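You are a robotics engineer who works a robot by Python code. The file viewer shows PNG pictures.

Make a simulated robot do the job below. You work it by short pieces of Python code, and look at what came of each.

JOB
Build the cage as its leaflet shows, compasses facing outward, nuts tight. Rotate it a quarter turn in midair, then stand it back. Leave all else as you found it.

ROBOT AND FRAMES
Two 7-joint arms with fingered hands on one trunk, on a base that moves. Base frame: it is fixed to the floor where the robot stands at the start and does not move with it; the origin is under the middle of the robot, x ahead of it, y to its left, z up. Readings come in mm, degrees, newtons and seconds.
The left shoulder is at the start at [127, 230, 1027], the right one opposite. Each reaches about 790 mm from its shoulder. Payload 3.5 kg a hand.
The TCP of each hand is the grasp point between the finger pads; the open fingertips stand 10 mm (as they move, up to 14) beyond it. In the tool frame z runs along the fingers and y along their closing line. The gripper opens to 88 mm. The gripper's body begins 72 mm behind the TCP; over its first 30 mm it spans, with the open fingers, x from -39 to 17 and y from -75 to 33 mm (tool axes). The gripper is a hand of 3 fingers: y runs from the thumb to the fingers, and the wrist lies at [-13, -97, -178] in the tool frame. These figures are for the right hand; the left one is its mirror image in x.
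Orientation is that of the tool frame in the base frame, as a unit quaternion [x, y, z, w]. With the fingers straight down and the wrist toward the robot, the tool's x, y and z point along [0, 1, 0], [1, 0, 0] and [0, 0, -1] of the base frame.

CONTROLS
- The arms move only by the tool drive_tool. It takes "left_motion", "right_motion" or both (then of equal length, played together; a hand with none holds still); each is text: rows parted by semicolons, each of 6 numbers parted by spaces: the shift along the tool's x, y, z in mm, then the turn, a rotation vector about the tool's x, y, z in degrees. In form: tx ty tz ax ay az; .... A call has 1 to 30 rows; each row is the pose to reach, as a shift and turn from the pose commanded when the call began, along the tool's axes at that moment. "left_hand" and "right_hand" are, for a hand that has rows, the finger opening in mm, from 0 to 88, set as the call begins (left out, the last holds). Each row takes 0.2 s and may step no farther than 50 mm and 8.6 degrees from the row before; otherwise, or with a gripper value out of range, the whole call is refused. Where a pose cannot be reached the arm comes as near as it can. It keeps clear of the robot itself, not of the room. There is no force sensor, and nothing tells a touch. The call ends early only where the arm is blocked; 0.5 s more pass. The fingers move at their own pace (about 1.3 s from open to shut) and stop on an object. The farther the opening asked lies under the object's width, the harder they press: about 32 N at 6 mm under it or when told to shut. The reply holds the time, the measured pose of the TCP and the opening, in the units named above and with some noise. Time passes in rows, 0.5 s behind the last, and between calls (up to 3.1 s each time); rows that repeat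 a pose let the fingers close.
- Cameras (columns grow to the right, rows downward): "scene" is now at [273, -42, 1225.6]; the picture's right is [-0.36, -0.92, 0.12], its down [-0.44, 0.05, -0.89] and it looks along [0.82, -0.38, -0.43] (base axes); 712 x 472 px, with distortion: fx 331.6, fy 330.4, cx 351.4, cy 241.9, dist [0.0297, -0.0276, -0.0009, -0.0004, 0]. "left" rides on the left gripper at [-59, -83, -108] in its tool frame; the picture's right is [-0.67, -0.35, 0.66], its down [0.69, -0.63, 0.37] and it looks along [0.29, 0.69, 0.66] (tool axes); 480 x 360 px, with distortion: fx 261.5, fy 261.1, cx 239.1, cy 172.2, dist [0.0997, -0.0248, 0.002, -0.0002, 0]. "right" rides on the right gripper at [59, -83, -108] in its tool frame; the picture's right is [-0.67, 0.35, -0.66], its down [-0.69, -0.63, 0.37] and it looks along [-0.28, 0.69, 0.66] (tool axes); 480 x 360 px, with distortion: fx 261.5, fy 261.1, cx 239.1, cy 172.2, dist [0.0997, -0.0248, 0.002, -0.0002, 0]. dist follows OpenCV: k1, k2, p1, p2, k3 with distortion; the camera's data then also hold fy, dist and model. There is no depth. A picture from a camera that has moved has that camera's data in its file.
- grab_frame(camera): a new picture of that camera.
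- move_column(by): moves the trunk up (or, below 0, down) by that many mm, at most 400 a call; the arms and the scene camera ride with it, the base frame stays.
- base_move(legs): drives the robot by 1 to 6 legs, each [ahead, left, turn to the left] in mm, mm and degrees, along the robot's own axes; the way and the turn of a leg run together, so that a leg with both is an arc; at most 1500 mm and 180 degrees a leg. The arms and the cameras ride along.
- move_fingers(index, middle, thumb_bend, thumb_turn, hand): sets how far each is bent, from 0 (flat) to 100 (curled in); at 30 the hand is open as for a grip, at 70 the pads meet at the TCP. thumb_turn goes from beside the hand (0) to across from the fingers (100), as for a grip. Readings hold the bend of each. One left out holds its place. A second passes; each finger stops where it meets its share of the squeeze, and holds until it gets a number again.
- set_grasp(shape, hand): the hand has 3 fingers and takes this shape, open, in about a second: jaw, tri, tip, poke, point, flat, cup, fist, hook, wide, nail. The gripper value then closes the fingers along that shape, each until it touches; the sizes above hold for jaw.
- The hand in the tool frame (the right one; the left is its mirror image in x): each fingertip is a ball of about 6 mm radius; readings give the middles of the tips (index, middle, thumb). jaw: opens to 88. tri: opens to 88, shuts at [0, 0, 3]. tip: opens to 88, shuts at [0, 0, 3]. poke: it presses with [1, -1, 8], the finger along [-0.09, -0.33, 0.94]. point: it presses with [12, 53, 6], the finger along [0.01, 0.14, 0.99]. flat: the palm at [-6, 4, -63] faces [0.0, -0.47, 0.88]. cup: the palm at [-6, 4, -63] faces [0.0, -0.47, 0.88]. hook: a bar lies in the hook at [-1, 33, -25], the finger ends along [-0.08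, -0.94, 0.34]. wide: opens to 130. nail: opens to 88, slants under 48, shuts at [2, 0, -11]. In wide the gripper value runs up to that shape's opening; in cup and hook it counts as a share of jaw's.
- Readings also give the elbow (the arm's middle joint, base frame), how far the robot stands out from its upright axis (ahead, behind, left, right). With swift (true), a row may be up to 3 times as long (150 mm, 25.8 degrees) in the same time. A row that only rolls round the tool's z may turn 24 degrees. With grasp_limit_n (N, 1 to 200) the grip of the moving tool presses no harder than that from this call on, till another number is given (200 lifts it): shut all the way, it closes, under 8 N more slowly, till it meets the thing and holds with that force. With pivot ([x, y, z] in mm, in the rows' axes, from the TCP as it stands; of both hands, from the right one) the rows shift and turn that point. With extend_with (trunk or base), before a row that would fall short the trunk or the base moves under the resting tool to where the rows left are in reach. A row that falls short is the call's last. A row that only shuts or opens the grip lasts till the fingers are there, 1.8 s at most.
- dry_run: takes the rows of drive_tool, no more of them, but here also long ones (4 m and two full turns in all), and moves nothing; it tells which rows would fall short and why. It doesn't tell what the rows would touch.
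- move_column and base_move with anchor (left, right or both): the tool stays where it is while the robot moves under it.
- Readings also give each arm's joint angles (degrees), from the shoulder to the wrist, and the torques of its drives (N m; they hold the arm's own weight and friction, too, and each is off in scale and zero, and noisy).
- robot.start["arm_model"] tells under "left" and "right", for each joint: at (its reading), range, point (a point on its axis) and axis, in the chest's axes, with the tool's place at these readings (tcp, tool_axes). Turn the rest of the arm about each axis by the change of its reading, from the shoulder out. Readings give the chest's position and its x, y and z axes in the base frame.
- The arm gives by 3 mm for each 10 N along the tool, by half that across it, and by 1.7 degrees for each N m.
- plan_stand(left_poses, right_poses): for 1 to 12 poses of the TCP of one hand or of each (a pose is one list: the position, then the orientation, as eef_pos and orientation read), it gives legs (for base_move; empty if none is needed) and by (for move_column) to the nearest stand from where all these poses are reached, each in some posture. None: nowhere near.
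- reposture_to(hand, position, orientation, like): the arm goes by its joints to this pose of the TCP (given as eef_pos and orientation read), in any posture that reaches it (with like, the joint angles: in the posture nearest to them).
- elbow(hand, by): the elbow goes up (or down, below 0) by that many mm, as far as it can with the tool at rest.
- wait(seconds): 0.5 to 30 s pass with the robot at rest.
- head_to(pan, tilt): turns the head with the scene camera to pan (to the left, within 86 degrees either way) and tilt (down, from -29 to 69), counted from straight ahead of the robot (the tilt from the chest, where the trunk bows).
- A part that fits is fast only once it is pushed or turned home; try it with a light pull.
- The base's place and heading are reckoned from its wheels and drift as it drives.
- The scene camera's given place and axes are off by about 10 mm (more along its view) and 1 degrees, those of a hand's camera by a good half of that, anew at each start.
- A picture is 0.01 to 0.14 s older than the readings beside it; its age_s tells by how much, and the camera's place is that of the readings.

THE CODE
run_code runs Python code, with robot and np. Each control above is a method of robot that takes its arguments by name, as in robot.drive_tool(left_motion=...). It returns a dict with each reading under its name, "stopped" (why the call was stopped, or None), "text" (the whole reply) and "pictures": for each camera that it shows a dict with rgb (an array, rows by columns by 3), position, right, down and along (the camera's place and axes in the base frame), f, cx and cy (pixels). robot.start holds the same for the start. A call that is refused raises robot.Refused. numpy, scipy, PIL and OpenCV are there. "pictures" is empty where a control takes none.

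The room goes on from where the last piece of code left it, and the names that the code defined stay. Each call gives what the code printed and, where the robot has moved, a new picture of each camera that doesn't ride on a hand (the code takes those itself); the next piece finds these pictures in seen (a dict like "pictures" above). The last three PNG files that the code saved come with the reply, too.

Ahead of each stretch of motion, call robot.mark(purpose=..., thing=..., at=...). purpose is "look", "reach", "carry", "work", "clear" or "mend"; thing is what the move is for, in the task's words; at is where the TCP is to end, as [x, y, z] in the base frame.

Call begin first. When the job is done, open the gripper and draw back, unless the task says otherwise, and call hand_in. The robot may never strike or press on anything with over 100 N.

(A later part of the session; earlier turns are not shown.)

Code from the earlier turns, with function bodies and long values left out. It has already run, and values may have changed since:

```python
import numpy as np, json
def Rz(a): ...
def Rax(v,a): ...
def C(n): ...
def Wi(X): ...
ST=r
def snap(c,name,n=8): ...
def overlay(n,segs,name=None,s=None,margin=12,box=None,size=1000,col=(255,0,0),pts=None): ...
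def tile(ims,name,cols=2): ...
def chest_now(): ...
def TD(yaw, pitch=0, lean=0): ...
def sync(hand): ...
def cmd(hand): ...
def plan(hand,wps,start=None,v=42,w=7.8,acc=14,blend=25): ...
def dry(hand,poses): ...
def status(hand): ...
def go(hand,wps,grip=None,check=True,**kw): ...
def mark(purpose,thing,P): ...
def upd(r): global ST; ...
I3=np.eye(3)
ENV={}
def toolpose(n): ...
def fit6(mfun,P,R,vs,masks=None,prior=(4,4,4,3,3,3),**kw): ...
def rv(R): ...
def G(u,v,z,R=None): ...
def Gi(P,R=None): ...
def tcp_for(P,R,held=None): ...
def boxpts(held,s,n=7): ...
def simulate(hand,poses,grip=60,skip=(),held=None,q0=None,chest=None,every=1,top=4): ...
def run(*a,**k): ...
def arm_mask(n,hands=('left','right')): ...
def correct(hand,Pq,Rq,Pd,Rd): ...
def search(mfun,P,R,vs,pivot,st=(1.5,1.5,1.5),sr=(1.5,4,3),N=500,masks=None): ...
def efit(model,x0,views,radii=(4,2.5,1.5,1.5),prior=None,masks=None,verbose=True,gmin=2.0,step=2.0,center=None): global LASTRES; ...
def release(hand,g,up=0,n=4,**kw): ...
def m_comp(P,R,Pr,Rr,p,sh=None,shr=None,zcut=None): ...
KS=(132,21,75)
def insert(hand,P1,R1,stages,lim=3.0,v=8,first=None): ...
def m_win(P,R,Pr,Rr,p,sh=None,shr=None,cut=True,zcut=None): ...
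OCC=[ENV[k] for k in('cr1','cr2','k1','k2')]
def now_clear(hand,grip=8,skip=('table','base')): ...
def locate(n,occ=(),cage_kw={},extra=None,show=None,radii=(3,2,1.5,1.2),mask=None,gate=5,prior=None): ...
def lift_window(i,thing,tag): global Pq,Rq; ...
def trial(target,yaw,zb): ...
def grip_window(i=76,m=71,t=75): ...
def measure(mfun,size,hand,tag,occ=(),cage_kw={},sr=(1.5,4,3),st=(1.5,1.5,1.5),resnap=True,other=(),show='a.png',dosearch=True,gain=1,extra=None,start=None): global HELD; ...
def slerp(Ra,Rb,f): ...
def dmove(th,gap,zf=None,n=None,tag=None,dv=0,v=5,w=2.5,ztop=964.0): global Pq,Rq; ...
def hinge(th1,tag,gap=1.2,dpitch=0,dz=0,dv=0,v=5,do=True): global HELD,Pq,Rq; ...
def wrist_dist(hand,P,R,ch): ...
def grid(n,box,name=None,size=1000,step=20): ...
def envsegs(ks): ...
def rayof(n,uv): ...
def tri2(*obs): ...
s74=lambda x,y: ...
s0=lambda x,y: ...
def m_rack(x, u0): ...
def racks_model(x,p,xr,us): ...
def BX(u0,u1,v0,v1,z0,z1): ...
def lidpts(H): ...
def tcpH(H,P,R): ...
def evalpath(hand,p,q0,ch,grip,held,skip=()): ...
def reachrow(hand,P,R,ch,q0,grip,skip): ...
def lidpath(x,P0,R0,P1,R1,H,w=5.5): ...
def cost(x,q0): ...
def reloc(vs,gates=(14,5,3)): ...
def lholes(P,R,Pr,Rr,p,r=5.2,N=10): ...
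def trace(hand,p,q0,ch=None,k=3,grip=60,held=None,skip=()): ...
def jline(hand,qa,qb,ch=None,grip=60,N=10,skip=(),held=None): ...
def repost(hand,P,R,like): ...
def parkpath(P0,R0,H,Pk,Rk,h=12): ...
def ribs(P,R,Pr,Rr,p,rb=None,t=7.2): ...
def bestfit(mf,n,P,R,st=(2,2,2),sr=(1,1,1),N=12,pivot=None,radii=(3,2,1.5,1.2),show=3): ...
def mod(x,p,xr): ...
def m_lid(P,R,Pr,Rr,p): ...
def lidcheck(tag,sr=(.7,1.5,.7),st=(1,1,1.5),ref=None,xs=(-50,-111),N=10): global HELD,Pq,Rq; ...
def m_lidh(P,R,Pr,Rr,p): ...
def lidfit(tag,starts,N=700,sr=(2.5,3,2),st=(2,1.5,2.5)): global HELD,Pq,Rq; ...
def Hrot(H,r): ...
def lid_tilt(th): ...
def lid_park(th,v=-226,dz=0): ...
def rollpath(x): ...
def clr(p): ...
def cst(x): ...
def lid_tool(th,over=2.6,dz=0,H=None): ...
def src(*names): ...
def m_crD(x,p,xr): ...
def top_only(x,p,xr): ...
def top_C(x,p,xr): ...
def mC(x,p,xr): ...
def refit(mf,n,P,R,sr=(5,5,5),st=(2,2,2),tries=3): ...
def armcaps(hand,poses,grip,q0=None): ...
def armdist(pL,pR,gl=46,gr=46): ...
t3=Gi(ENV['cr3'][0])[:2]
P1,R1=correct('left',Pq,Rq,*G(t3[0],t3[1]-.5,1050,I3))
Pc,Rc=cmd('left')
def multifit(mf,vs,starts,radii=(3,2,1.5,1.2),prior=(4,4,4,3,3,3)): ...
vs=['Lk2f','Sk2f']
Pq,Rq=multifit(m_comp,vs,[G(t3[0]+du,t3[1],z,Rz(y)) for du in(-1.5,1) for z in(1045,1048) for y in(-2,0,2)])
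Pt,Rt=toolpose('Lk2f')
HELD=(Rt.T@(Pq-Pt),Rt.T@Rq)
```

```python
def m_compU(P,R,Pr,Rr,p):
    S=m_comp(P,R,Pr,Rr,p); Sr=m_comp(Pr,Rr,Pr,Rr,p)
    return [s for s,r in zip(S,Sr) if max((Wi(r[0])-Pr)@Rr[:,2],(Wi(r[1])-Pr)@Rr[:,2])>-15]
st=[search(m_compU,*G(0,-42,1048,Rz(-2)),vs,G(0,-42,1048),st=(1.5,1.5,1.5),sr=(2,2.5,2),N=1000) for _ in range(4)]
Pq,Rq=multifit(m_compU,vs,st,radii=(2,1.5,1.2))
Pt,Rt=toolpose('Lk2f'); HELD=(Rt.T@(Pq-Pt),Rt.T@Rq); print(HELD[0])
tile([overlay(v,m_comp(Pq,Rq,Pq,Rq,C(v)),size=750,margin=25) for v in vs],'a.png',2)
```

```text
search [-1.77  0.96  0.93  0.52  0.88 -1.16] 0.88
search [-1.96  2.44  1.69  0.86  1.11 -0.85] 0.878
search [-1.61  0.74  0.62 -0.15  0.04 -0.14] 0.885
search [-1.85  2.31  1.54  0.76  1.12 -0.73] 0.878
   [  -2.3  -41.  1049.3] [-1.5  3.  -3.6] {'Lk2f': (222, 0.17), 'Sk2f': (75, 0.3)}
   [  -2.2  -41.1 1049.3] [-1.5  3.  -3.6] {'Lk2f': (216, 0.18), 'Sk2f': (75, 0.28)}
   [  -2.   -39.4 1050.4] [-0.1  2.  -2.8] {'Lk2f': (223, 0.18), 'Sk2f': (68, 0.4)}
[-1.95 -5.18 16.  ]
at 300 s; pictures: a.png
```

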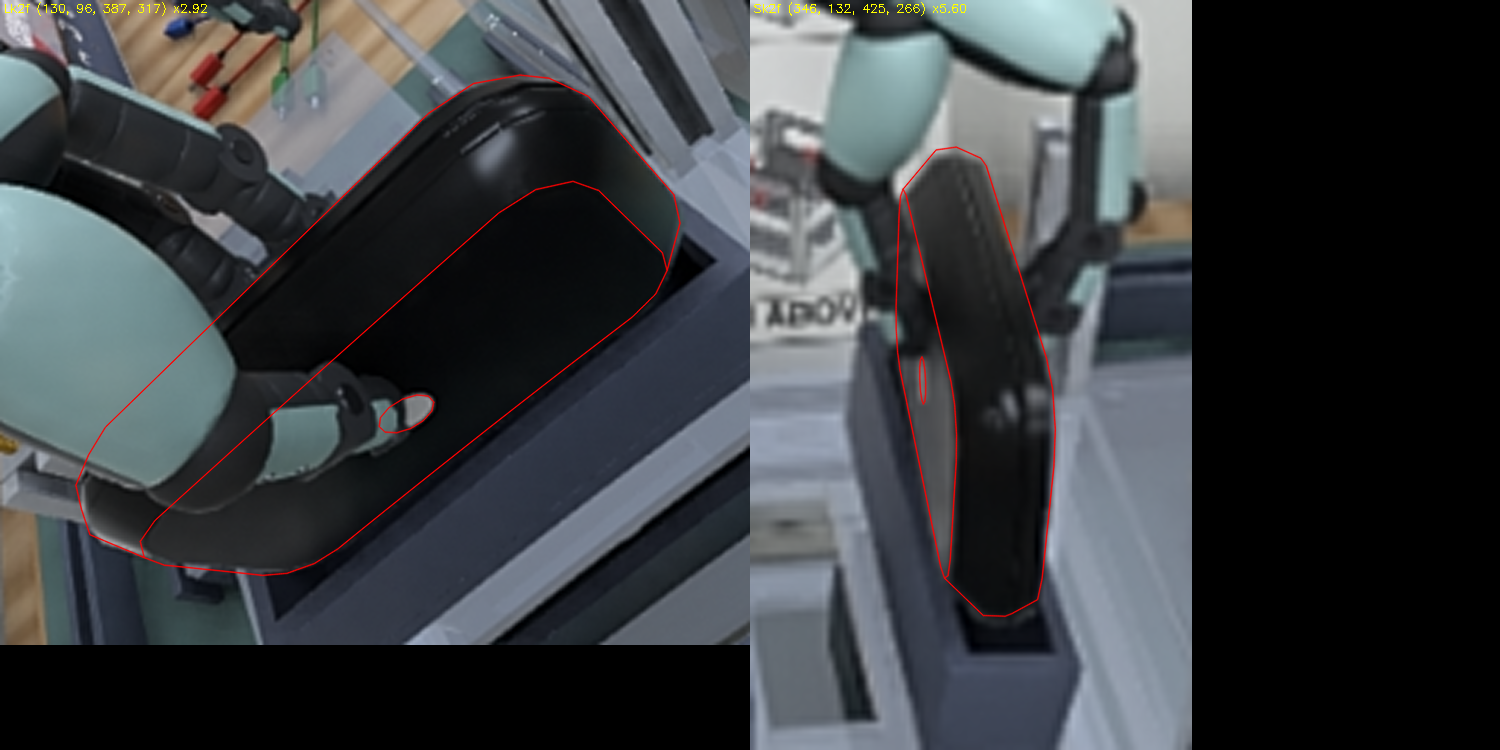

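```python
Pc,Rc=cmd('left'); R1=Rz(2.6)@Rax([1,0,0],1)@Rc; P1=Pc+[3.0,-.8,0]
mark('carry','compass',P1-[0,0,31])
run(left=[(Pc+[2,-.5,0],slerp(Rc,R1,.6)),(P1-[0,0,1],R1),(P1-[0,0,3],R1),(P1-[0,0,5],R1)]); print(ST['left_fingertips'])
def kmeas(tag,hand='left',start=None,yaw0=0,sr=(2,2.5,3)):
    global HELD,Pq,Rq
    n=hand[0].upper()+tag; s='S'+tag; snap(hand,n); snap('scene',s); Pt,Rt=toolpose(n); c=(Pt+Rt@HELD[0],Rt@HELD[1]) if start is None else start
    locate(s,OCC+[(c[0],c[1],np.array(KS)+20)],{}); vs=[n,s]
    st=[c]+[search(m_compU,*c,vs,c[0],st=(1.5,1.5,1.5),sr=sr,N=800) for _ in range(3)]
    Pq,Rq=multifit(m_compU,vs,st,radii=(2,1.5,1.2)); HELD=(Rt.T@(Pq-Pt),Rt.T@Rq); print('part',Gi(Pq),rv(Gi(Pq,Rq)[1]@Rz(-yaw0)),'in hand',HELD[0])
    tile([overlay(v,m_comp(Pq,Rq,Pq,Rq,C(v)),size=750,margin=25) for v in vs],'a.png',2)
kmeas('k2g')
```

```text
t=301.4 left at [   5.88  -43.48 1061.7 ] meas-cmd [-0.41  0.59  0.23] [-0.02  0.09 -0.01] grip 11.3 q [ 97.  16. -48.  52. 127. -95.  -7.] elbow [-162.  258. 1161.]
[[-6.2, 9.5, 3.1], [11.1, 9.9, 3.3], [-2.1, -17.9, 2.3]]
locate Sk2g [-0.04  0.13 -0.08 -0.01  0.03 -0.04] map pts 139 {'Sk2g': (1038, 0.17)}
search [ 1.63 -1.33 -0.98  1.15 -1.46  2.78] 0.92
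search [ 1.7  -1.11 -0.14  0.4  -0.46  2.46] 0.916
search [ 1.59 -1.43 -1.11  1.06 -0.94  2.51] 0.92
   [   3.   -41.3 1044.8] [0.3 2.1 2.2] {'Lk2g': (232, 0.17), 'Sk2g': (76, 0.17)}
   [   3.   -41.3 1044.8] [0.3 2.1 2.2] {'Lk2g': (231, 0.17), 'Sk2g': (76, 0.17)}
   [   3.   -41.3 1044.8] [0.3 2.1 2.2] {'Lk2g': (231, 0.17), 'Sk2g': (76, 0.17)}
part [   3.02  -41.34 1044.81] [0.32 2.14 2.18] in hand [-0.47 -3.86 17.05]
at 301 s; pictures: scene, a.png
```

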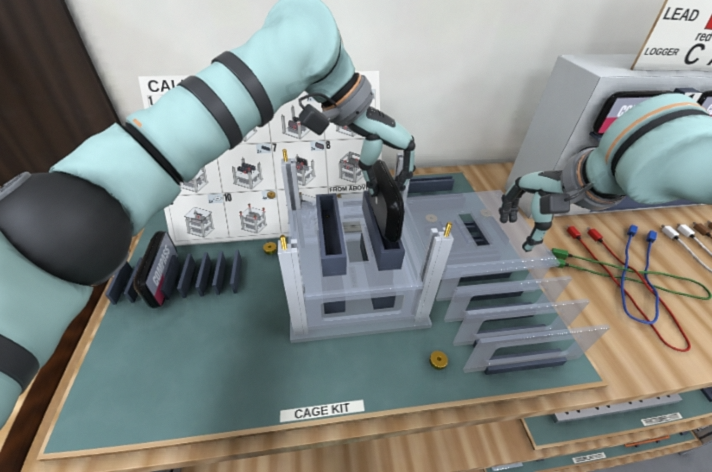

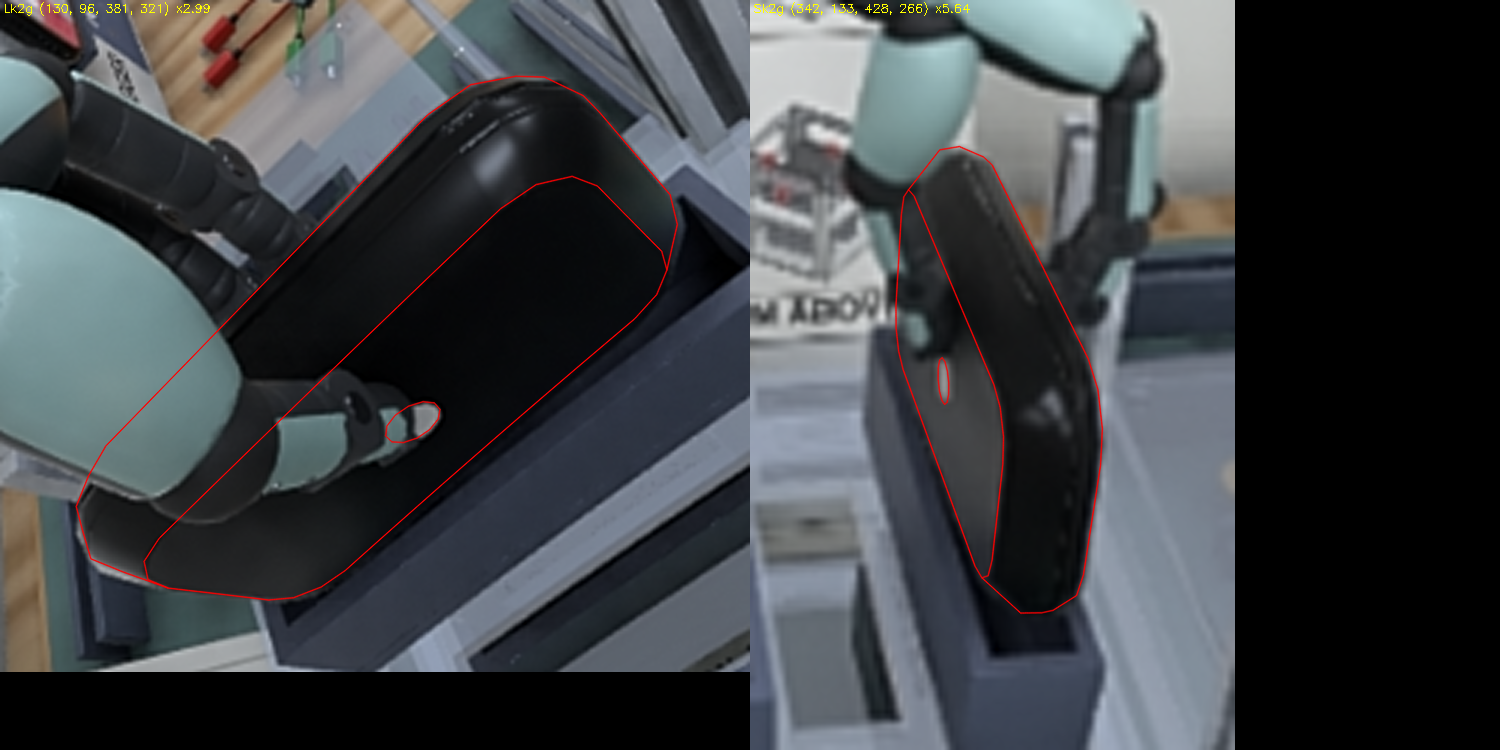

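```python
Pc,Rc=cmd('left'); R1=Rz(-1.5)@Rax([0,1,0],-1.2)@Rc; P1=Pc+[-1.6,-.6,0]
ok=insert('left',P1,R1,[6,16,28],lim=2.5,v=5,first=True)
kmeas('k2h')
```

```text
down 6: give [-1.06  2.56 -1.57] F [-0.45  0.51  0.3 ]
  down 16: give [-0.57  1.6   0.23] F [-1.81  1.12 -0.05]
  down 28: give [-1.22  2.08  3.93] F [-2.42  0.29 -5.  ]
locate Sk2h [-0.14  0.13  0.08 -0.01  0.04 -0.03] map pts 129 {'Sk2h': (1048, 0.17)}
search [-0.8   0.19  0.51 -0.72 -0.99 -0.38] 0.889
search [-0.71  0.06  0.4  -0.98 -0.61 -0.34] 0.89
search [-0.7   0.17  0.61 -0.75 -0.37 -0.57] 0.89
   [  -1.4  -41.5 1019.6] [-0.3  0.7  0.2] {'Lk2h': (233, 0.17), 'Sk2h': (73, 0.29)}
   [  -1.4  -41.5 1019.6] [-0.3  0.7  0.2] {'Lk2h': (231, 0.17), 'Sk2h': (72, 0.28)}
   [  -1.4  -41.5 1019.6] [-0.2  0.7  0.2] {'Lk2h': (232, 0.17), 'Sk2h': (73, 0.3)}
part [  -1.4   -41.48 1019.62] [-0.26  0.69  0.18] in hand [-1.43 -4.45 16.2 ]
at 305 s; pictures: scene, a.png
```

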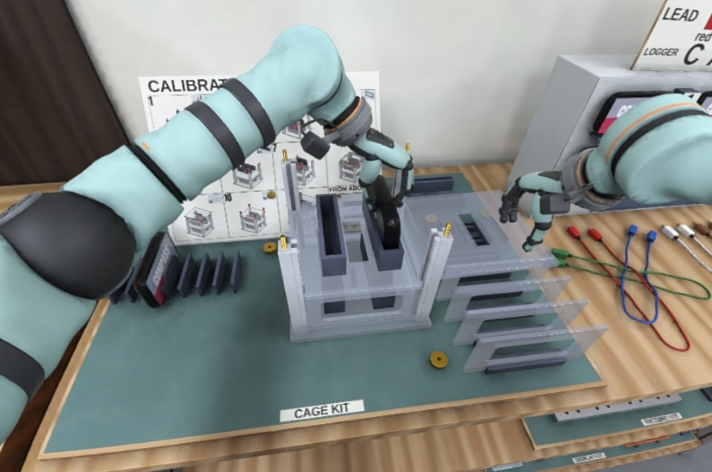

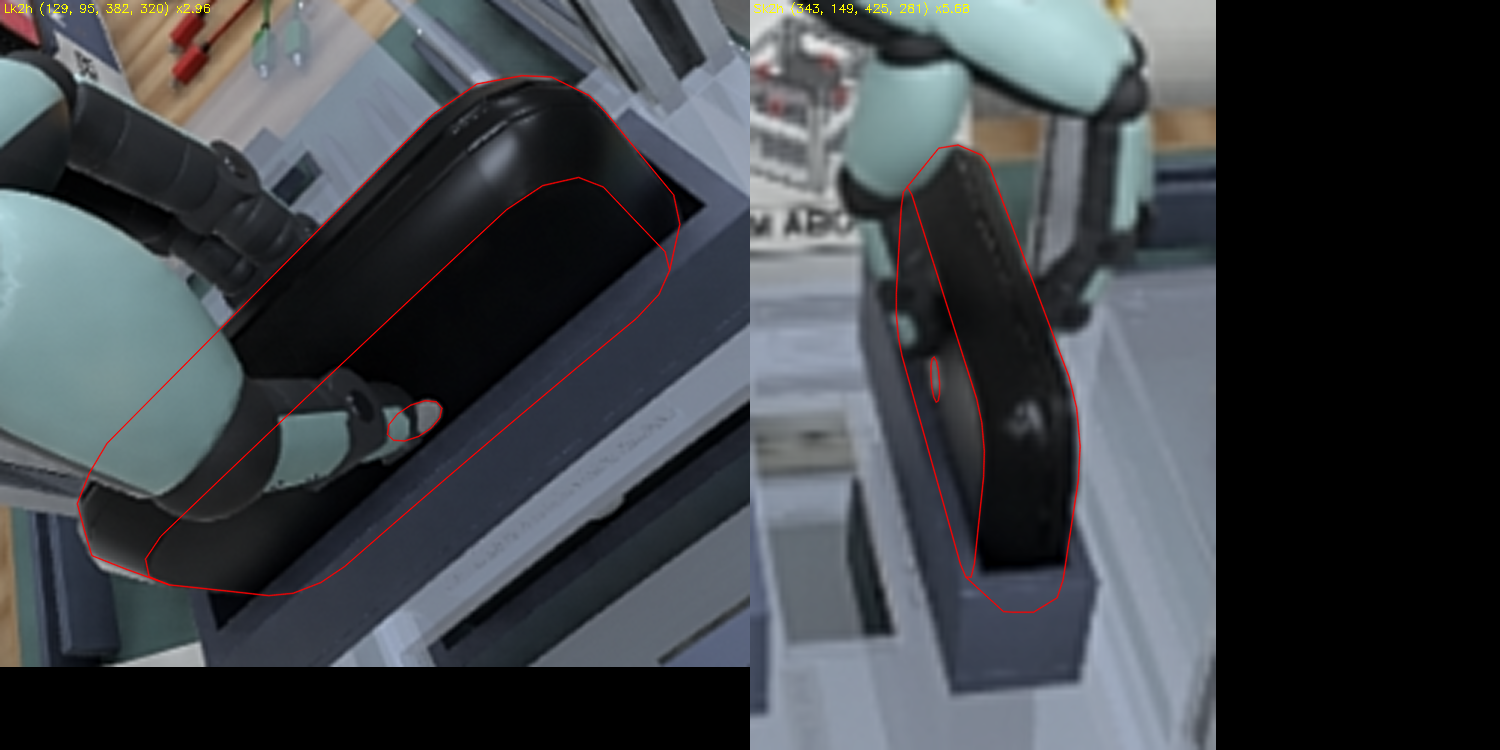

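```python
ENV['k3']=(*G(t3[0],t3[1],1018.6,I3),np.array([132.,21,77])); OCC.append(ENV['k3'])
mark('clear','compass',cmd('left')[0]); release('left',36,up=3,n=3)
P0,R0=cmd('left'); RK3=TD(90,-6); gK=np.array([35.0,333.2,925.])
p=plan('left',[(P0+[0,0,45],R0,20),(np.array([15,90,1125.]),TD(-50,-6)),(np.array([30,220,1100.]),TD(10,-6)),(np.array([35,315,1040.]),TD(70,-6)),(gK+[0,0,55],RK3)],blend=40)
q=trace('left',p,ST['left_joint angles'],k=3,grip=36,skip=('table',)); print(len(p)); trace('left',plan('left',[(gK,RK3,12)],start=p[-1]),q,k=3,grip=36,skip=('table',)); dry('left',p)
```

```text
t=306.2 left at [   3.88  -45.05 1036.3 ] meas-cmd [-0.81 -0.39 -0.17] [ 0.21 -0.01 -0.12] grip 32.9 q [ 94.  16. -49.  54. 124. -93.  -9.] elbow [-164.  259. 1144.]
0 [ 95.  15. -48.  51. 125. -94. -10.] err 0 elb [-165.  254. 1152.] [(1, 'thumb1', 'k3'), (27, 'thumb1', 'cr3')]
3 [ 97.  21. -49.  58. 126. -94.   1.] err 0 elb [-162.  283. 1171.] [(21, 'mid1', 'k3'), (68, 'mid1', 'cr3')]
6 [ 95.  38. -52.  77. 120. -88.  26.] err 0 elb [-170.  368. 1185.] [(73, 'idx1', 'k3'), (80, 'mid1', 'postBL')]
9 [ 95.  50. -56.  90. 112. -85.  50.] err 0 elb [-192.  425. 1203.] [(57, 'mid1', 'studBL'), (64, 'mid1', 'postBL')]
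12 [ 97.  58. -62.  98. 104. -87.  76.] err 0 elb [-212.  456. 1219.] [(70, 'idx1', 'studBL'), (71, 'idx1', 'postBL')]
15 [100.  63. -69. 102. 100. -95. 102.] err 0 elb [-226.  471. 1234.] [(110, 'idx1', 'postBL'), (112, 'idx1', 'studBL')]
18 [ 103.   63.  -77.  102.  102. -105.  128.] err 0 elb [-227.  469. 1244.] [(132, 'mid1', 'comp3'), (136, 'cam', 'studFL')]
21 [ 107.   61.  -86.   99.  109. -115.  153.] err 0 elb [-223.  458. 1252.] [(101, 'mid1', 'comp3'), (130, 'cam', 'studBL')]
24 [ 116.   56. -108.   91.  119. -110.  169.] err 0 elb [-215.  424. 1281.] [(64, 'mid1', 'comp3'), (115, 'cam', 'studBL')]
27 [ 126.   43. -134.   84.  129.  -91.  170.] err 0 elb [-205.  362. 1307.] [(26, 'thumb1', 'comp3'), (115, 'cam', 'studBL')]
28
0 [ 124.   43. -134.   84.  129.  -90.  170.] err 0 elb [-202.  362. 1301.] [(17, 'thumb1', 'comp3'), (110, 'mid1', 'desk')]
3 [ 122.   40. -137.   83.  127.  -84.  170.] err 0 elb [-192.  351. 1286.] [(5, 'thumb1', 'comp3'), (87, 'mid1', 'desk')]
4 [ 121.   39. -138.   83.  126.  -83.  170.] err 0 elb [-190.  347. 1281.] [(5, 'thumb1', 'comp3'), (83, 'mid1', 'desk')]
dry left 28 every row is in reach
at 306 s; pictures: scene
```

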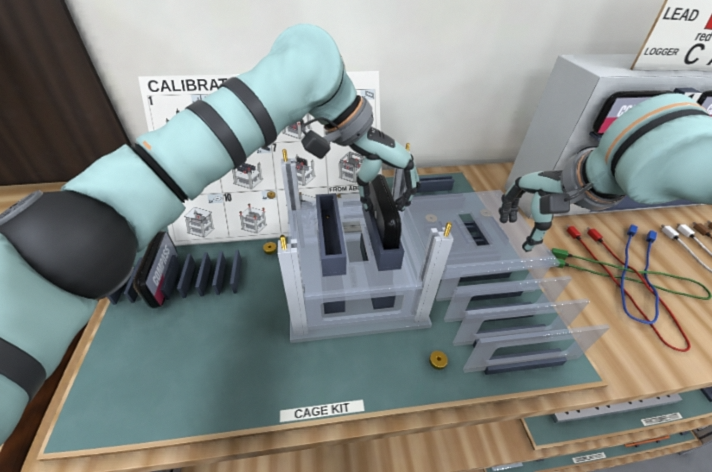

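```python
mark('reach','compass',gK); run(left=p); print(now_clear('left',36))
snap('left','Lk3'); k0=np.array([35,331.6,907.])
K3=fit6(m_comp,k0,I3,['Lk3'],{'Lk3':arm_mask('Lk3')},radii=(4,3,2,1.5),prior=(3,3,2,1,.5,1)); print(K3[0],toolpose('Lk3')[0]-cmd('left')[0])
overlay('Lk3',m_comp(*K3,*K3,C('Lk3')),'a.png',box=(0,0,480,360),size=900);
```

```text
t=312.9 left at [ 34.96 334.53 981.6 ] meas-cmd [-0.04  1.33  1.6 ] [ 0.12  0.02 -0.22] grip 36.3 q [ 124.   46. -129.   86.  127.  -96.  173.] elbow [-201.  381. 1299.]
[(27, 'thumb1', 'comp3'), (116, 'cam', 'studBL'), (118, 'idx1', 'leaflet')]
fit [ 0.06 -1.94  6.5   0.52  0.16 -0.  ] +- [0.07 0.25 0.52 0.12 0.19 0.13] {'Lk3': (256, 0.14)}
[ 35.06 329.66 913.5 ] [-0.32  2.19  0.54]
at 313 s; pictures: scene, a.png
```

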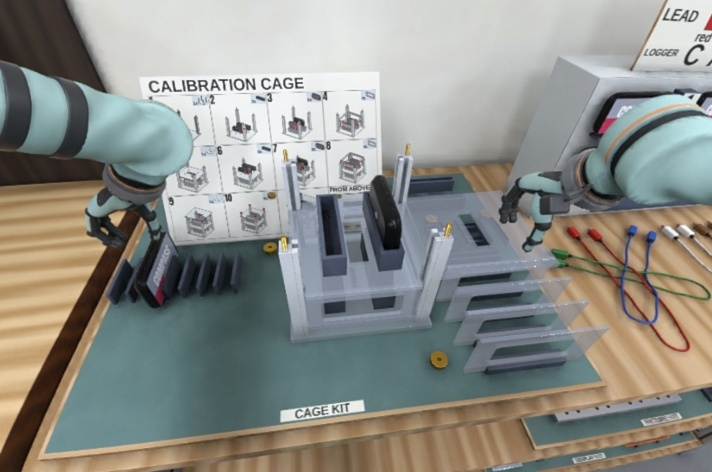

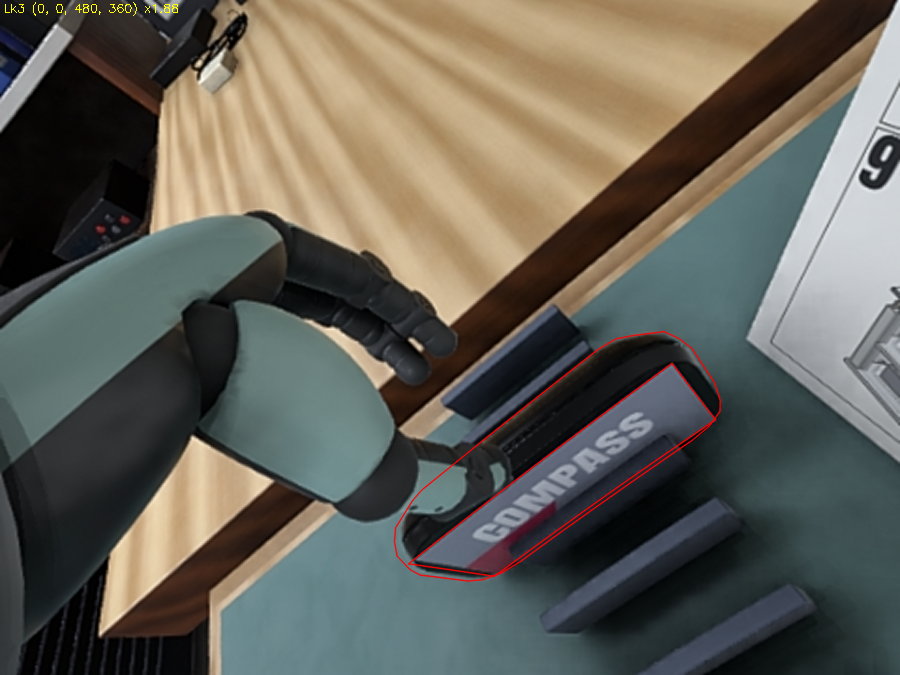

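```python
gK=np.array([35.2,332.2,924.5]); go('left',[(gK,RK3,12)],check=True)
run(left=[cmd('left')]*2,lg=0,grasp_limit_n=25); print(ST['left_fingertips'])
snap('left','Lk3b'); Pt,Rt=toolpose('Lk3b'); HELD=(Rt.T@(np.array([35,332,907.])-Pt),Rt.T)
ENV.pop('comp3'); P0,R0=cmd('left'); mark('carry','compass',P0+[0,0,90])
go('left',[(P0+[0,0,35],R0,14),(P0+[0,-10,95],Rz(-10)@R0)],check=True,blend=15); print(ST['left_fingertips'])
snap('left','Lk3c'); Pt,Rt=toolpose('Lk3c')
Pq,Rq,HELD=refit(m_comp,'Lk3c',Pt+Rt@HELD[0],Rt@HELD[1],sr=(4,3,4),tries=3); print(rv(Rq))
overlay('Lk3c',m_comp(Pq,Rq,Pq,Rq,C('Lk3c')),'a.png',box=(0,0,480,360),size=900);
```

```text
dry left 5 every row is in reach
t=314.4 left at [ 33.56 332.08 924.4 ] meas-cmd [-1.64 -0.12 -0.1 ] [ 0.12  0.02 -0.22] grip 36.3 q [ 120.   41. -134.   84.  124.  -86.  173.] elbow [-192.  360. 1276.]
t=315.9 left at [ 35.23 331.68 924.2 ] meas-cmd [ 0.03 -0.52 -0.3 ] [ 0.12  0.02 -0.22] grip 16.6 q [ 120.   41. -134.   84.  124.  -86.  173.] elbow [-192.  360. 1276.]
[[-1.5, 13.0, 3.1], [9.3, 12.7, 2.5], [0.9, -14.8, 1.9]]
dry left 6 every row is in reach
t=317.4 left at [  34.24  320.82 1018.5 ] meas-cmd [-0.96 -1.38 -1.  ] [0.17 0.01 0.14] grip 14.8 q [ 130.   48. -131.   90.  126.  -92.  164.] elbow [-224.  378. 1332.]
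[[-1.5, 13.0, 3.1], [10.7, 13.1, 2.1], [0.9, -14.8, 1.9]]
search [-2.1  -0.23  0.38  1.06  1.53  4.53] 0.976
    406 0.13 [  32.68  320.69 1004.29] [ 3.33 -3.15 15.65] [-0.28  0.95  4.15]
search [-2.02 -0.07  0.57 -1.16  1.97  5.35] 0.974
    406 0.14 [  32.68  320.68 1004.3 ] [ 3.33 -3.16 15.64] [-0.27  0.95  4.16]
search [-2.72 -0.67  1.28  1.19  0.25  3.71] 0.97
    406 0.13 [  32.69  320.69 1004.29] [ 3.33 -3.15 15.65] [-0.28  0.96  4.16]
[-0.49  0.96 -5.42]
at 317 s; pictures: scene, a.png
```

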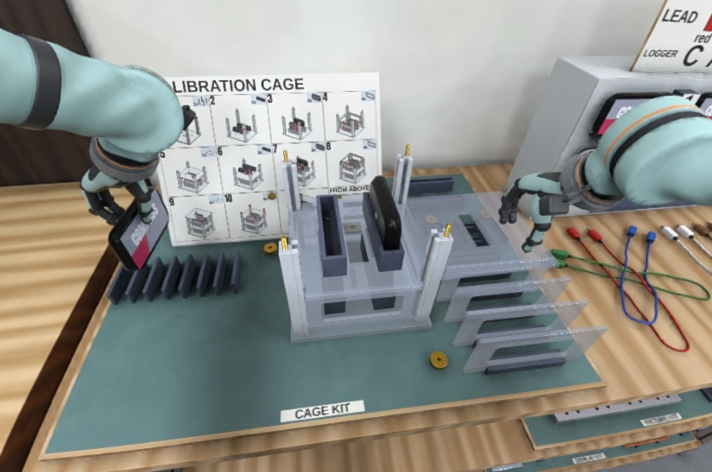

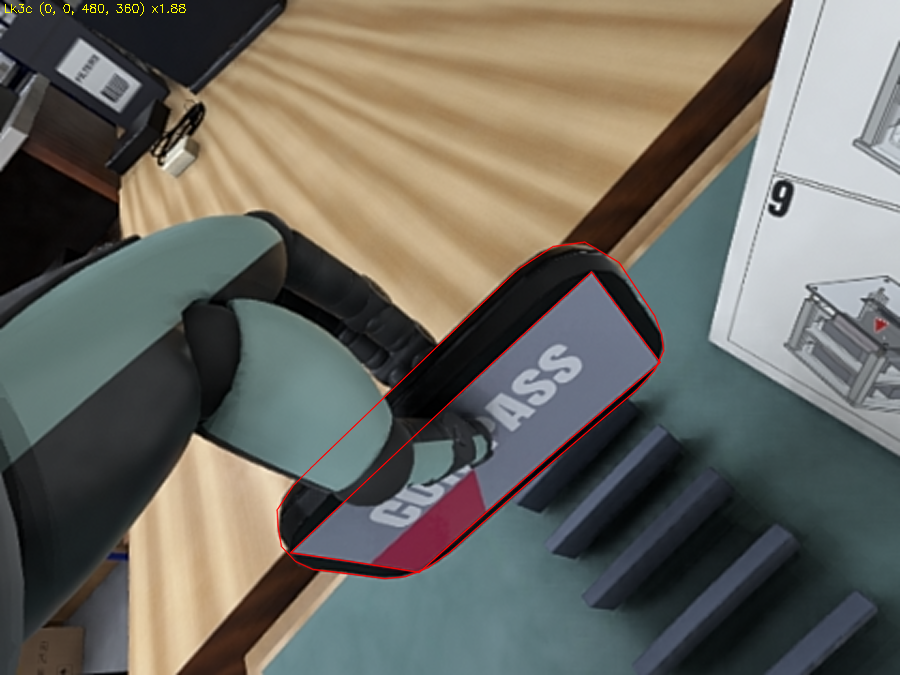

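```python
t4=Gi(ENV['cr4'][0])[:2]; Ph,Rh=tcp_for(*G(t4[0],t4[1],1052,Rz(180))); P0,R0=cmd('left'); print(Ph,rv(Rh@TD(-90).T))
p=plan('left',[(np.array([25,290,1075.]),TD(40,-6)),(np.array([12,215,1145.]),TD(-25,-6)),(np.array([Ph[0],70,1140.]),Rz(8)@Rh),(np.array([Ph[0],Ph[1],1110.]),Rh),(Ph,Rh,15)],blend=35)
simulate('left',p,21,skip=('table',),held=boxpts(HELD,KS),top=6); print(len(p)); assert dry('left',p)
mark('carry','compass',Ph); run(left=p); print(ST['left_fingertips'])
kmeas('k3d',yaw0=180); print(t4)
```

```text
[  -1.13   38.25 1069.21] [-0.57  6.85 -4.36]
sim 28 rows, ik err 0.0 q [104.  34. -75.  61. 156. -86. -21.] elbow [-167.  332. 1215.] [(4, 'held', 'cr4', 27), (26, 'held', 'postBL', 23), (28, 'held', 'studBL', 21), (31, 'held', 'postFL', 23), (32, 'held', 'studFL', 21), (43, 'held', 'deck', 27)]
28
dry left 28 every row is in reach
t=323.6 left at [  -1.51   38.46 1068.5 ] meas-cmd [-0.38  0.21 -0.71] [ 0.05 -0.16  0.11] grip 14.4 q [ 97.  32. -61.  63. 145. -94. -13.] elbow [-165.  335. 1183.]
[[-3.2, 13.2, 3.4], [9.9, 11.9, 3.6], [-0.1, -15.1, 1.9]]
locate Sk3d [-0.12  0.04 -0.15 -0.02  0.04 -0.02] map pts 163 {'Sk3d': (1165, 0.17)}
search [ 0.07  0.52 -0.07  1.7  -0.12  2.24] 0.981
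search [ 0.16 -0.07 -0.47  1.17 -0.67  2.7 ] 0.983
search [ 0.19  0.24 -0.28  1.27 -0.09  2.17] 0.981
   [  -0.4   38.6 1050. ] [   1.7    2.4 -177.8] {'Lk3d': (209, 0.06), 'Sk3d': (33, 0.19)}
   [  -0.1   39.8 1050.8] [   2.2    3.7 -177.4] {'Lk3d': (263, 0.14), 'Sk3d': (34, 0.79)}
   [  -0.1   39.8 1050.7] [   2.2    3.6 -177.3] {'Lk3d': (266, 0.16), 'Sk3d': (34, 0.79)}
part [  -0.37   38.61 1050.03] [ 1.53 -1.11  2.14] in hand [ 3.27 -2.48 17.41]
[ 0.25 38.71]
at 324 s; pictures: scene, a.png
```

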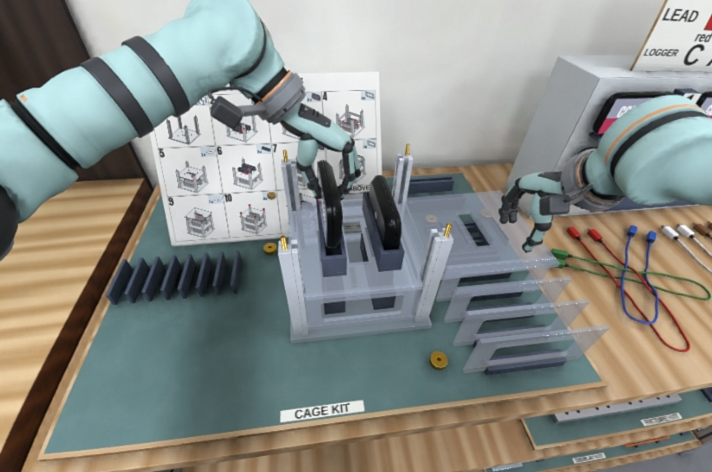

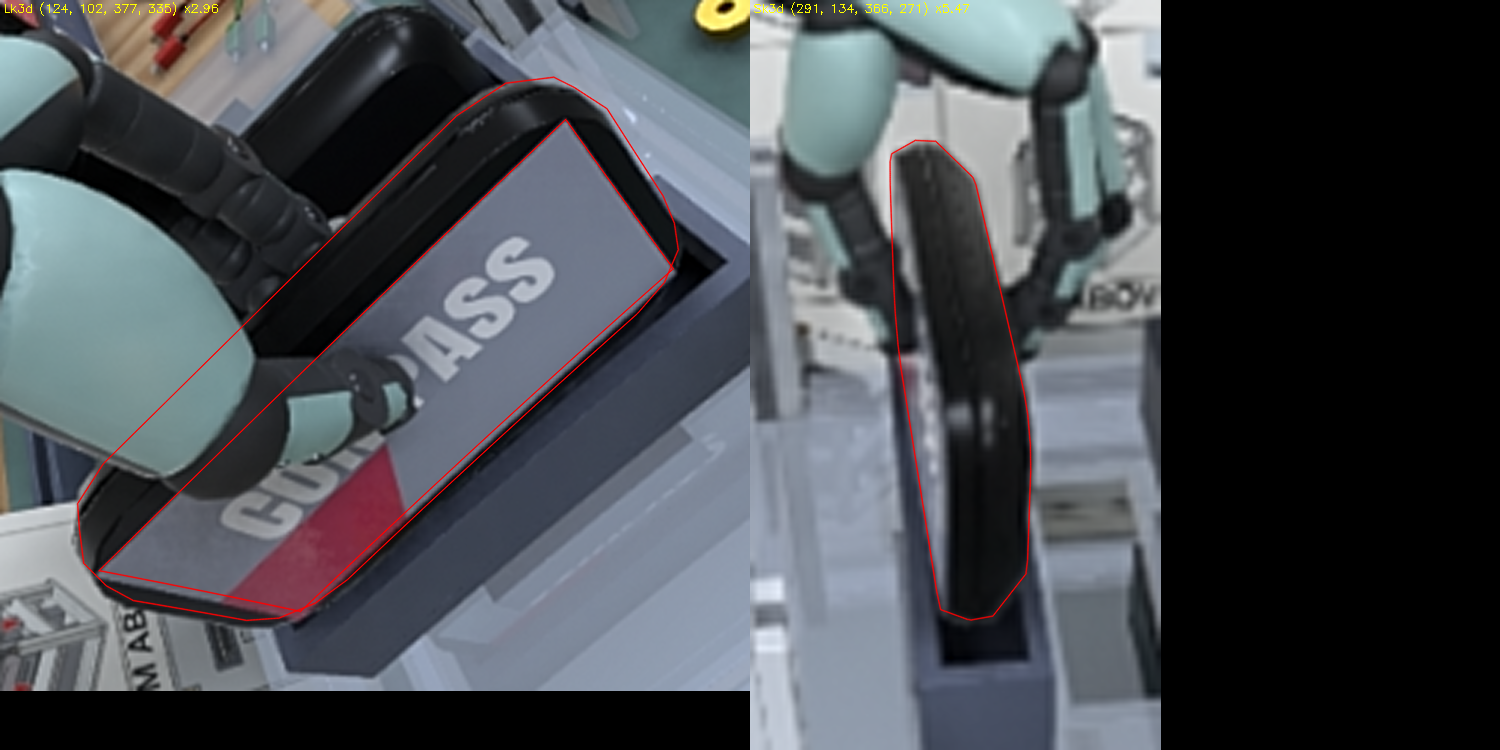

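```python
P1,R1=correct('left',Pq,Rq,*G(t4[0]+.3,t4[1]-.6,1049,Rz(180.4)))
mark('carry','compass',P1-[0,0,32]); ok=insert('left',P1,R1,[5.5,14,32],lim=2.5,v=5); print(ok)
kmeas('k3e',yaw0=180)
```

```text
down 5.5: give [-0.75  0.41 -1.37] F [-2.25  1.19 -0.78]
  down 14: give [-0.75  1.21  0.13] F [-0.82 -1.36 -0.52]
  down 32: give [-1.38  0.99  1.73] F [-1.72 -1.6  -5.06]
True
locate Sk3e [-0.12  0.   -0.1  -0.02  0.03 -0.02] map pts 150 {'Sk3e': (1122, 0.17)}
search [ 1.28  0.12  0.23 -1.14 -0.97  0.38] 0.937
search [ 1.14  0.29  0.55 -1.02 -1.37  0.58] 0.935
search [ 1.3   0.22  0.12 -0.89 -0.28  0.14] 0.937
   [   0.5   38.2 1020.2] [  0.1   3.3 179.6] {'Lk3e': (218, 0.13), 'Sk3e': (48, 0.22)}
   [   0.9   39.5 1021. ] [   1.    -2.1 -179.7] {'Lk3e': (256, 0.17), 'Sk3e': (27, 0.56)}
   [   0.9   39.5 1021. ] [   1.    -2.1 -179.7] {'Lk3e': (255, 0.17), 'Sk3e': (27, 0.56)}
part [   0.53   38.2  1020.22] [-2.12  0.04 -0.4 ] in hand [ 4.29 -2.16 16.97]
at 328 s; pictures: scene, a.png
```

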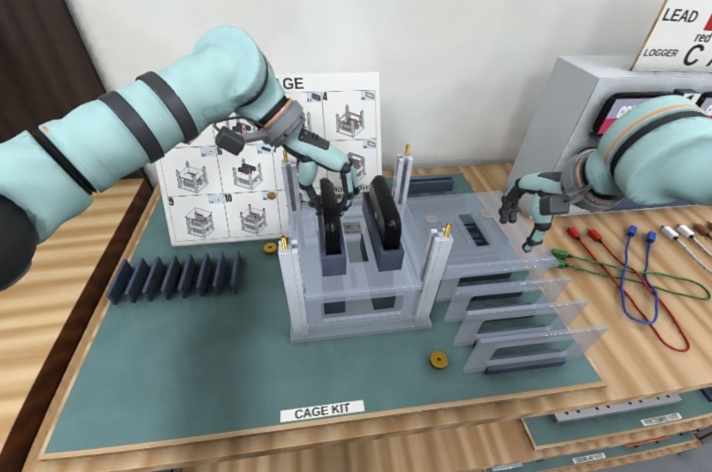

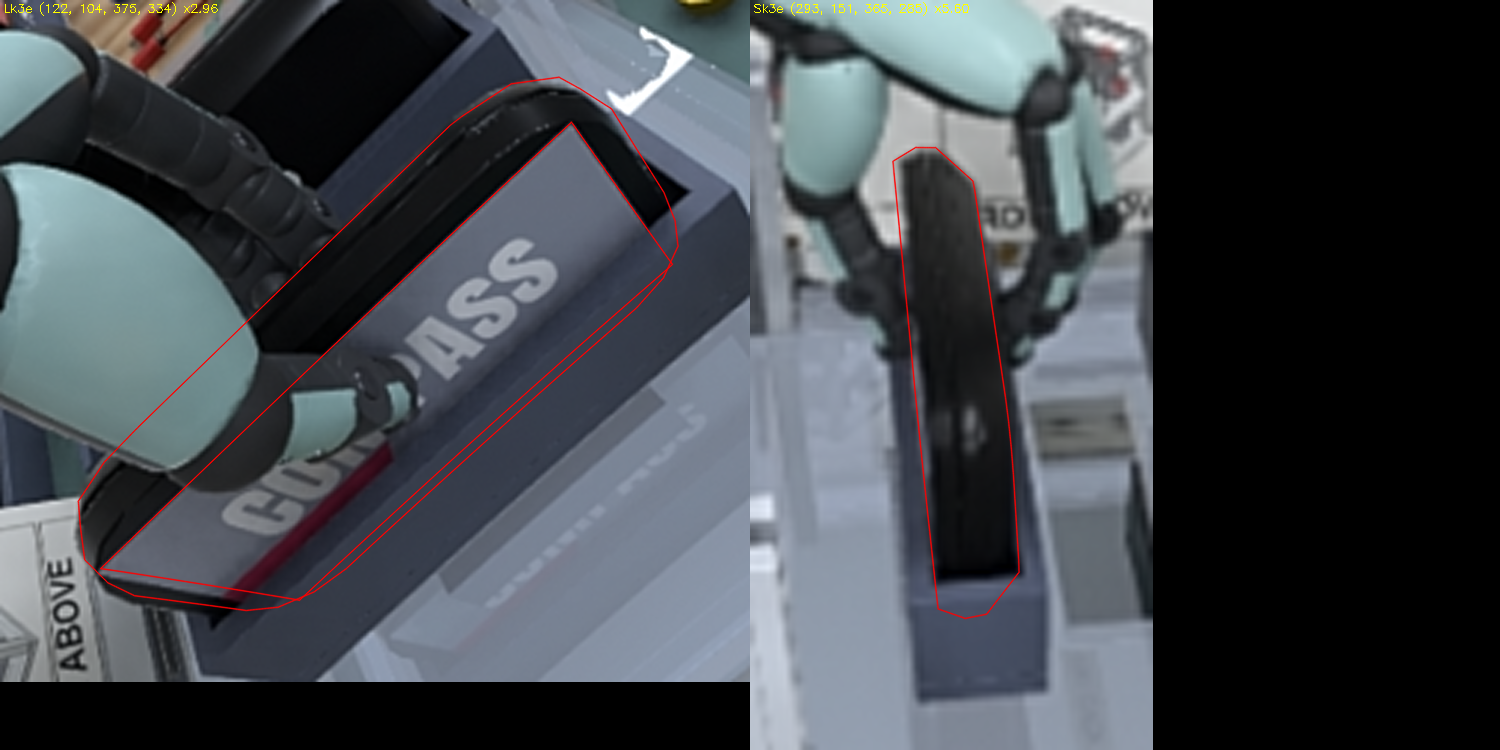

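```python
ENV['k4']=(*G(t4[0],t4[1],1018.6,I3),np.array([132.,21,77])); OCC.append(ENV['k4'])
mark('clear','compass',np.array([-10,330,1085.])); release('left',36,up=2,n=3)
P0,R0=cmd('left'); p=plan('left',[(P0+[0,0,45],R0,20),(np.array([-5,150,1115.]),TD(-85)),(np.array([-10,330,1085.]),TD(-75))],blend=35)
simulate('left',p,36,skip=('table',)); assert dry('left',p); run(left=p)
mark('reach','window',cmd('right')[0]); upd(robot.move_column(by=80,anchor='right')); sync('right'); sync('left'); status('right'); print(chest_now()[0],ST['trunk travel left (down, up)'])
upd(robot.head_to(pan=-16,tilt=44)); snap('scene','Sw0'); locate('Sw0',OCC); 
ks=[multifit(m_compU,['Sw0'],[ENV[k][:2]]) for k in('k3','k4')]
overlay('Sw0',sum((m_comp(*ENV[k][:2],*ENV[k][:2],C('Sw0')) for k in('k3','k4')),[]),'a.png',size=900,margin=50);
```

```text
t=329.2 left at [  -1.71   39.29 1038.4 ] meas-cmd [-1.78  1.03  0.13] [ 0.09  0.02 -0.13] grip 30.9 q [ 93.  31. -60.  62. 144. -93. -17.] elbow [-162.  334. 1160.]
sim 12 rows, ik err 0.0 q [ 81.  75. -52.  85. 148. -93. -17.] elbow [-277.  538. 1190.] [(3, 'thumb1', 'k4', 0), (16, 'mid1', 'k4', 2), (27, 'thumb1', 'cr4', 0), (29, 'mid0', 'k3', 0)]
dry left 12 every row is in reach
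t=332.6 left at [ -11.16  331.14 1083.7 ] meas-cmd [-1.16  1.14 -1.3 ] [-0.01  0.11 -0.1 ] grip 36.3 q [ 81.  76. -53.  86. 148. -92. -18.] elbow [-281.  543. 1196.]
right cmd [ -57.45 -224.07 1021.15] meas-cmd [ 0.18  1.1  -0.75] [-0.    0.16  0.09]
left cmd [ -10.41  330.55 1164.81] meas-cmd [-0.21 -1.7   0.39] [-0.05  0.11 -0.1 ]
t=334.5 right at [ -57.14 -223.   1020.4 ] meas-cmd [ 0.31  1.07 -0.75] [0.02 0.16 0.09] grip 46.2 q [ 63.  83. -64. 120.  75. -70.  82.] elbow [-354. -438. 1250.]
[-547.24   68.84 1228.8 ] [-304.0, 151.0]
locate Sw0 [ 0.14  0.11 -0.21 -0.01  0.03 -0.02] map pts 290 {'Sw0': (1053, 0.19)}
   [   3.8  -42.9 1016. ] [0.1 0.6 0.6] {'Sw0': (123, 0.18)}
   [   1.6   37.6 1019.6] [ 4.   2.8 -0.2] {'Sw0': (52, 0.14)}
at 336 s; pictures: scene, a.png
```

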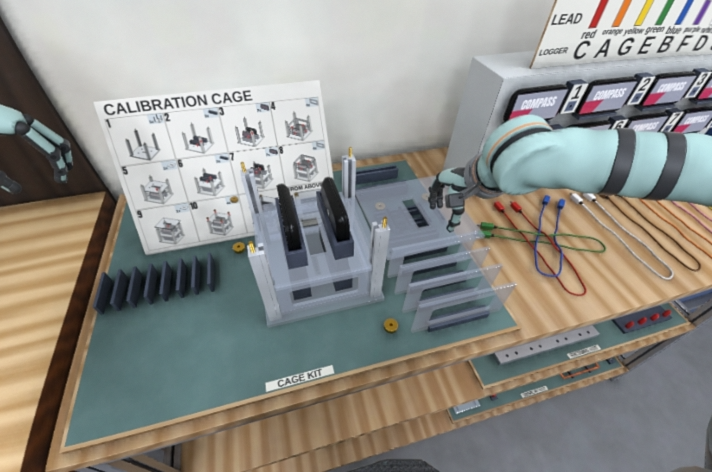

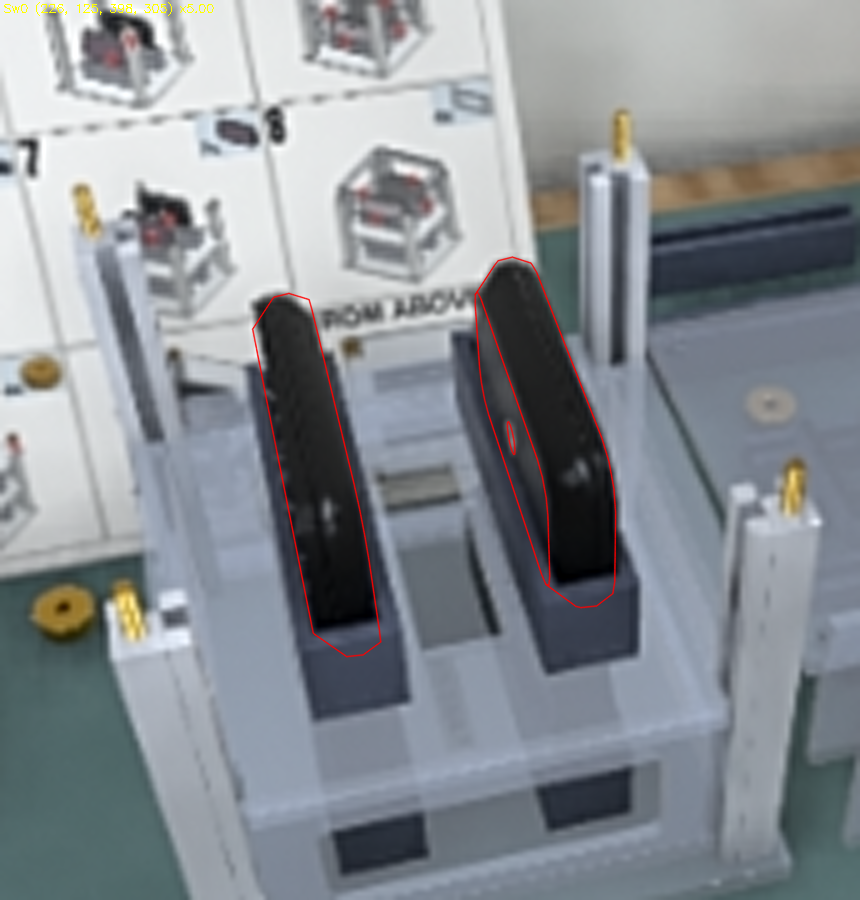

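```python
def pick_window(i,via,thing,tag,direct=False):
    global HELD,Pq,Rq
    w=ENV[f'win{i}']; gW=np.array([w[0][0]+1.5,w[0][1]+1,w[0][2]+37.3]); RW=TD(0.1)
    p=plan('right',via+[(gW+[0,0,45],RW),(gW,RW,15)],blend=30); simulate('right',p,24,skip=('table','base',f'win{i}')); assert dry('right',p)
    mark('reach',thing,gW); run(right=p,rg=24,grasp_limit_n=200)
    n='R'+tag; snap('right',n)
    Pq,Rq=search(m_win,w[0],Rz(.1),[n],w[0],st=(1.5,1.5,1),sr=(.3,.5,.5),N=200)
    Pq,Rq=fit6(m_win,Pq,Rq,[n],{n:arm_mask(n)},radii=(2,1.5),prior=(2,2,1,.3,.5,.5),verbose=False)
    Pt,Rt=toolpose(n); HELD=(Rt.T@(Pq-Pt),Rt.T@Rq); print('window in tool',HELD[0],rv(Rq)); overlay(n,m_win(Pq,Rq,Pq,Rq,C(n)),'b.png',size=700)
pick_window(4,[],'window','w4a'); print(ST['right_fingertips'])
```

```text
sim 6 rows, ik err 0.0 q [ 55.  77. -67. 115.  61. -64.  84.] elbow [-347. -431. 1210.] [(12, 'thumb1', 'win3', 5), (30, 'idx1', 'lid', 5), (48, 'thumb0', 'win2', 5), (54, 'cam', 'postFR', 5)]
dry right 6 every row is in reach
t=337.1 right at [ -55.95 -219.82  948.3 ] meas-cmd [ 0.75  2.93 -0.6 ] [0.01 0.16 0.1 ] grip 23.4 q [ 55.  77. -66. 116.  61. -65.  85.] elbow [-346. -436. 1210.]
search [-0.58 -0.15  0.19 -0.09 -0.2  -0.12] 0.761
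window in tool [-2.99 -2.76 37.56] [ 0.21 -0.22  0.15]
[[4.2, 18.5, 2.5], [-8.5, 18.2, 3.4], [0.6, -18.8, 2.7]]
at 337 s; pictures: scene, b.png
```

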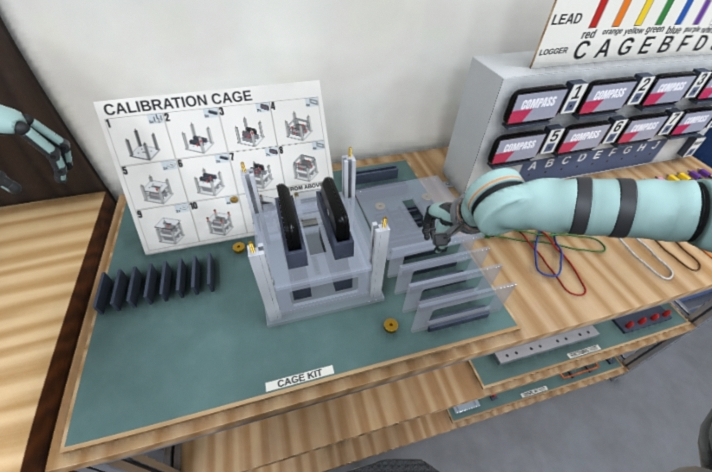

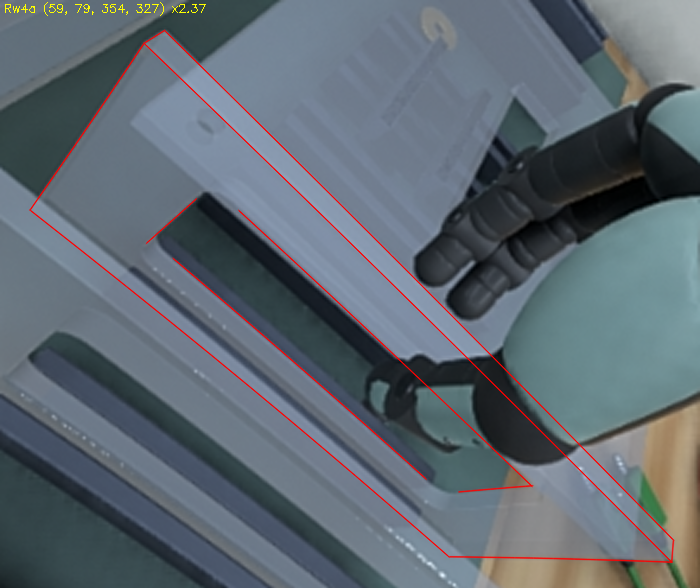

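```python
grip_window(); lift_window(4,'window','w4b'); print(rv(Rq))
ZB2=971.9
trial((94.05,0),0,ZB2)
```

```text
[[4.7, 4.8, 1.1], [-6.1, 4.8, 2.7], [1.5, -7.7, 2.5]] [72.0, 70.0, 70.0, 100.0]
[[5.4, 3.6, -0.2], [-5.3, 4.5, 1.9], [2.8, -8.1, 2.3]] [72.0, 71.0, 70.0, 100.0]
search [ 0.99  1.4  -0.08  3.41 -5.87 -2.62] 0.745
in hand [ 0.39  1.62 37.5 ] turned [-6.11  3.48  2.48] {'Rw4b': (515, 0.13)}
[ 3.6  -6.39 -2.44]
sim 16 rows, ik err 0.0 q [ 97.  30. -67.  56.  98. -95.  72.] elbow [-193. -187. 1288.] [(5, 'held', 'studBL', 15), (5, 'held', 'studBR', 14), (7, 'held', 'postBL', 15), (7, 'held', 'postBR', 15), (17, 'held', 'lid', 0)]
sim 7 rows, ik err 0.0 q [ 89.  28. -71.  60.  89. -85.  73.] elbow [-191. -195. 1239.] [(25, 'thumb1', 'k4', 6), (30, 'thumb1', 'k3', 6), (40, 'thumb1', 'cr4', 6), (42, 'thumb1', 'cr3', 6)]
dry right 23 every row is in reach
at 339 s; pictures: scene, b.png
```

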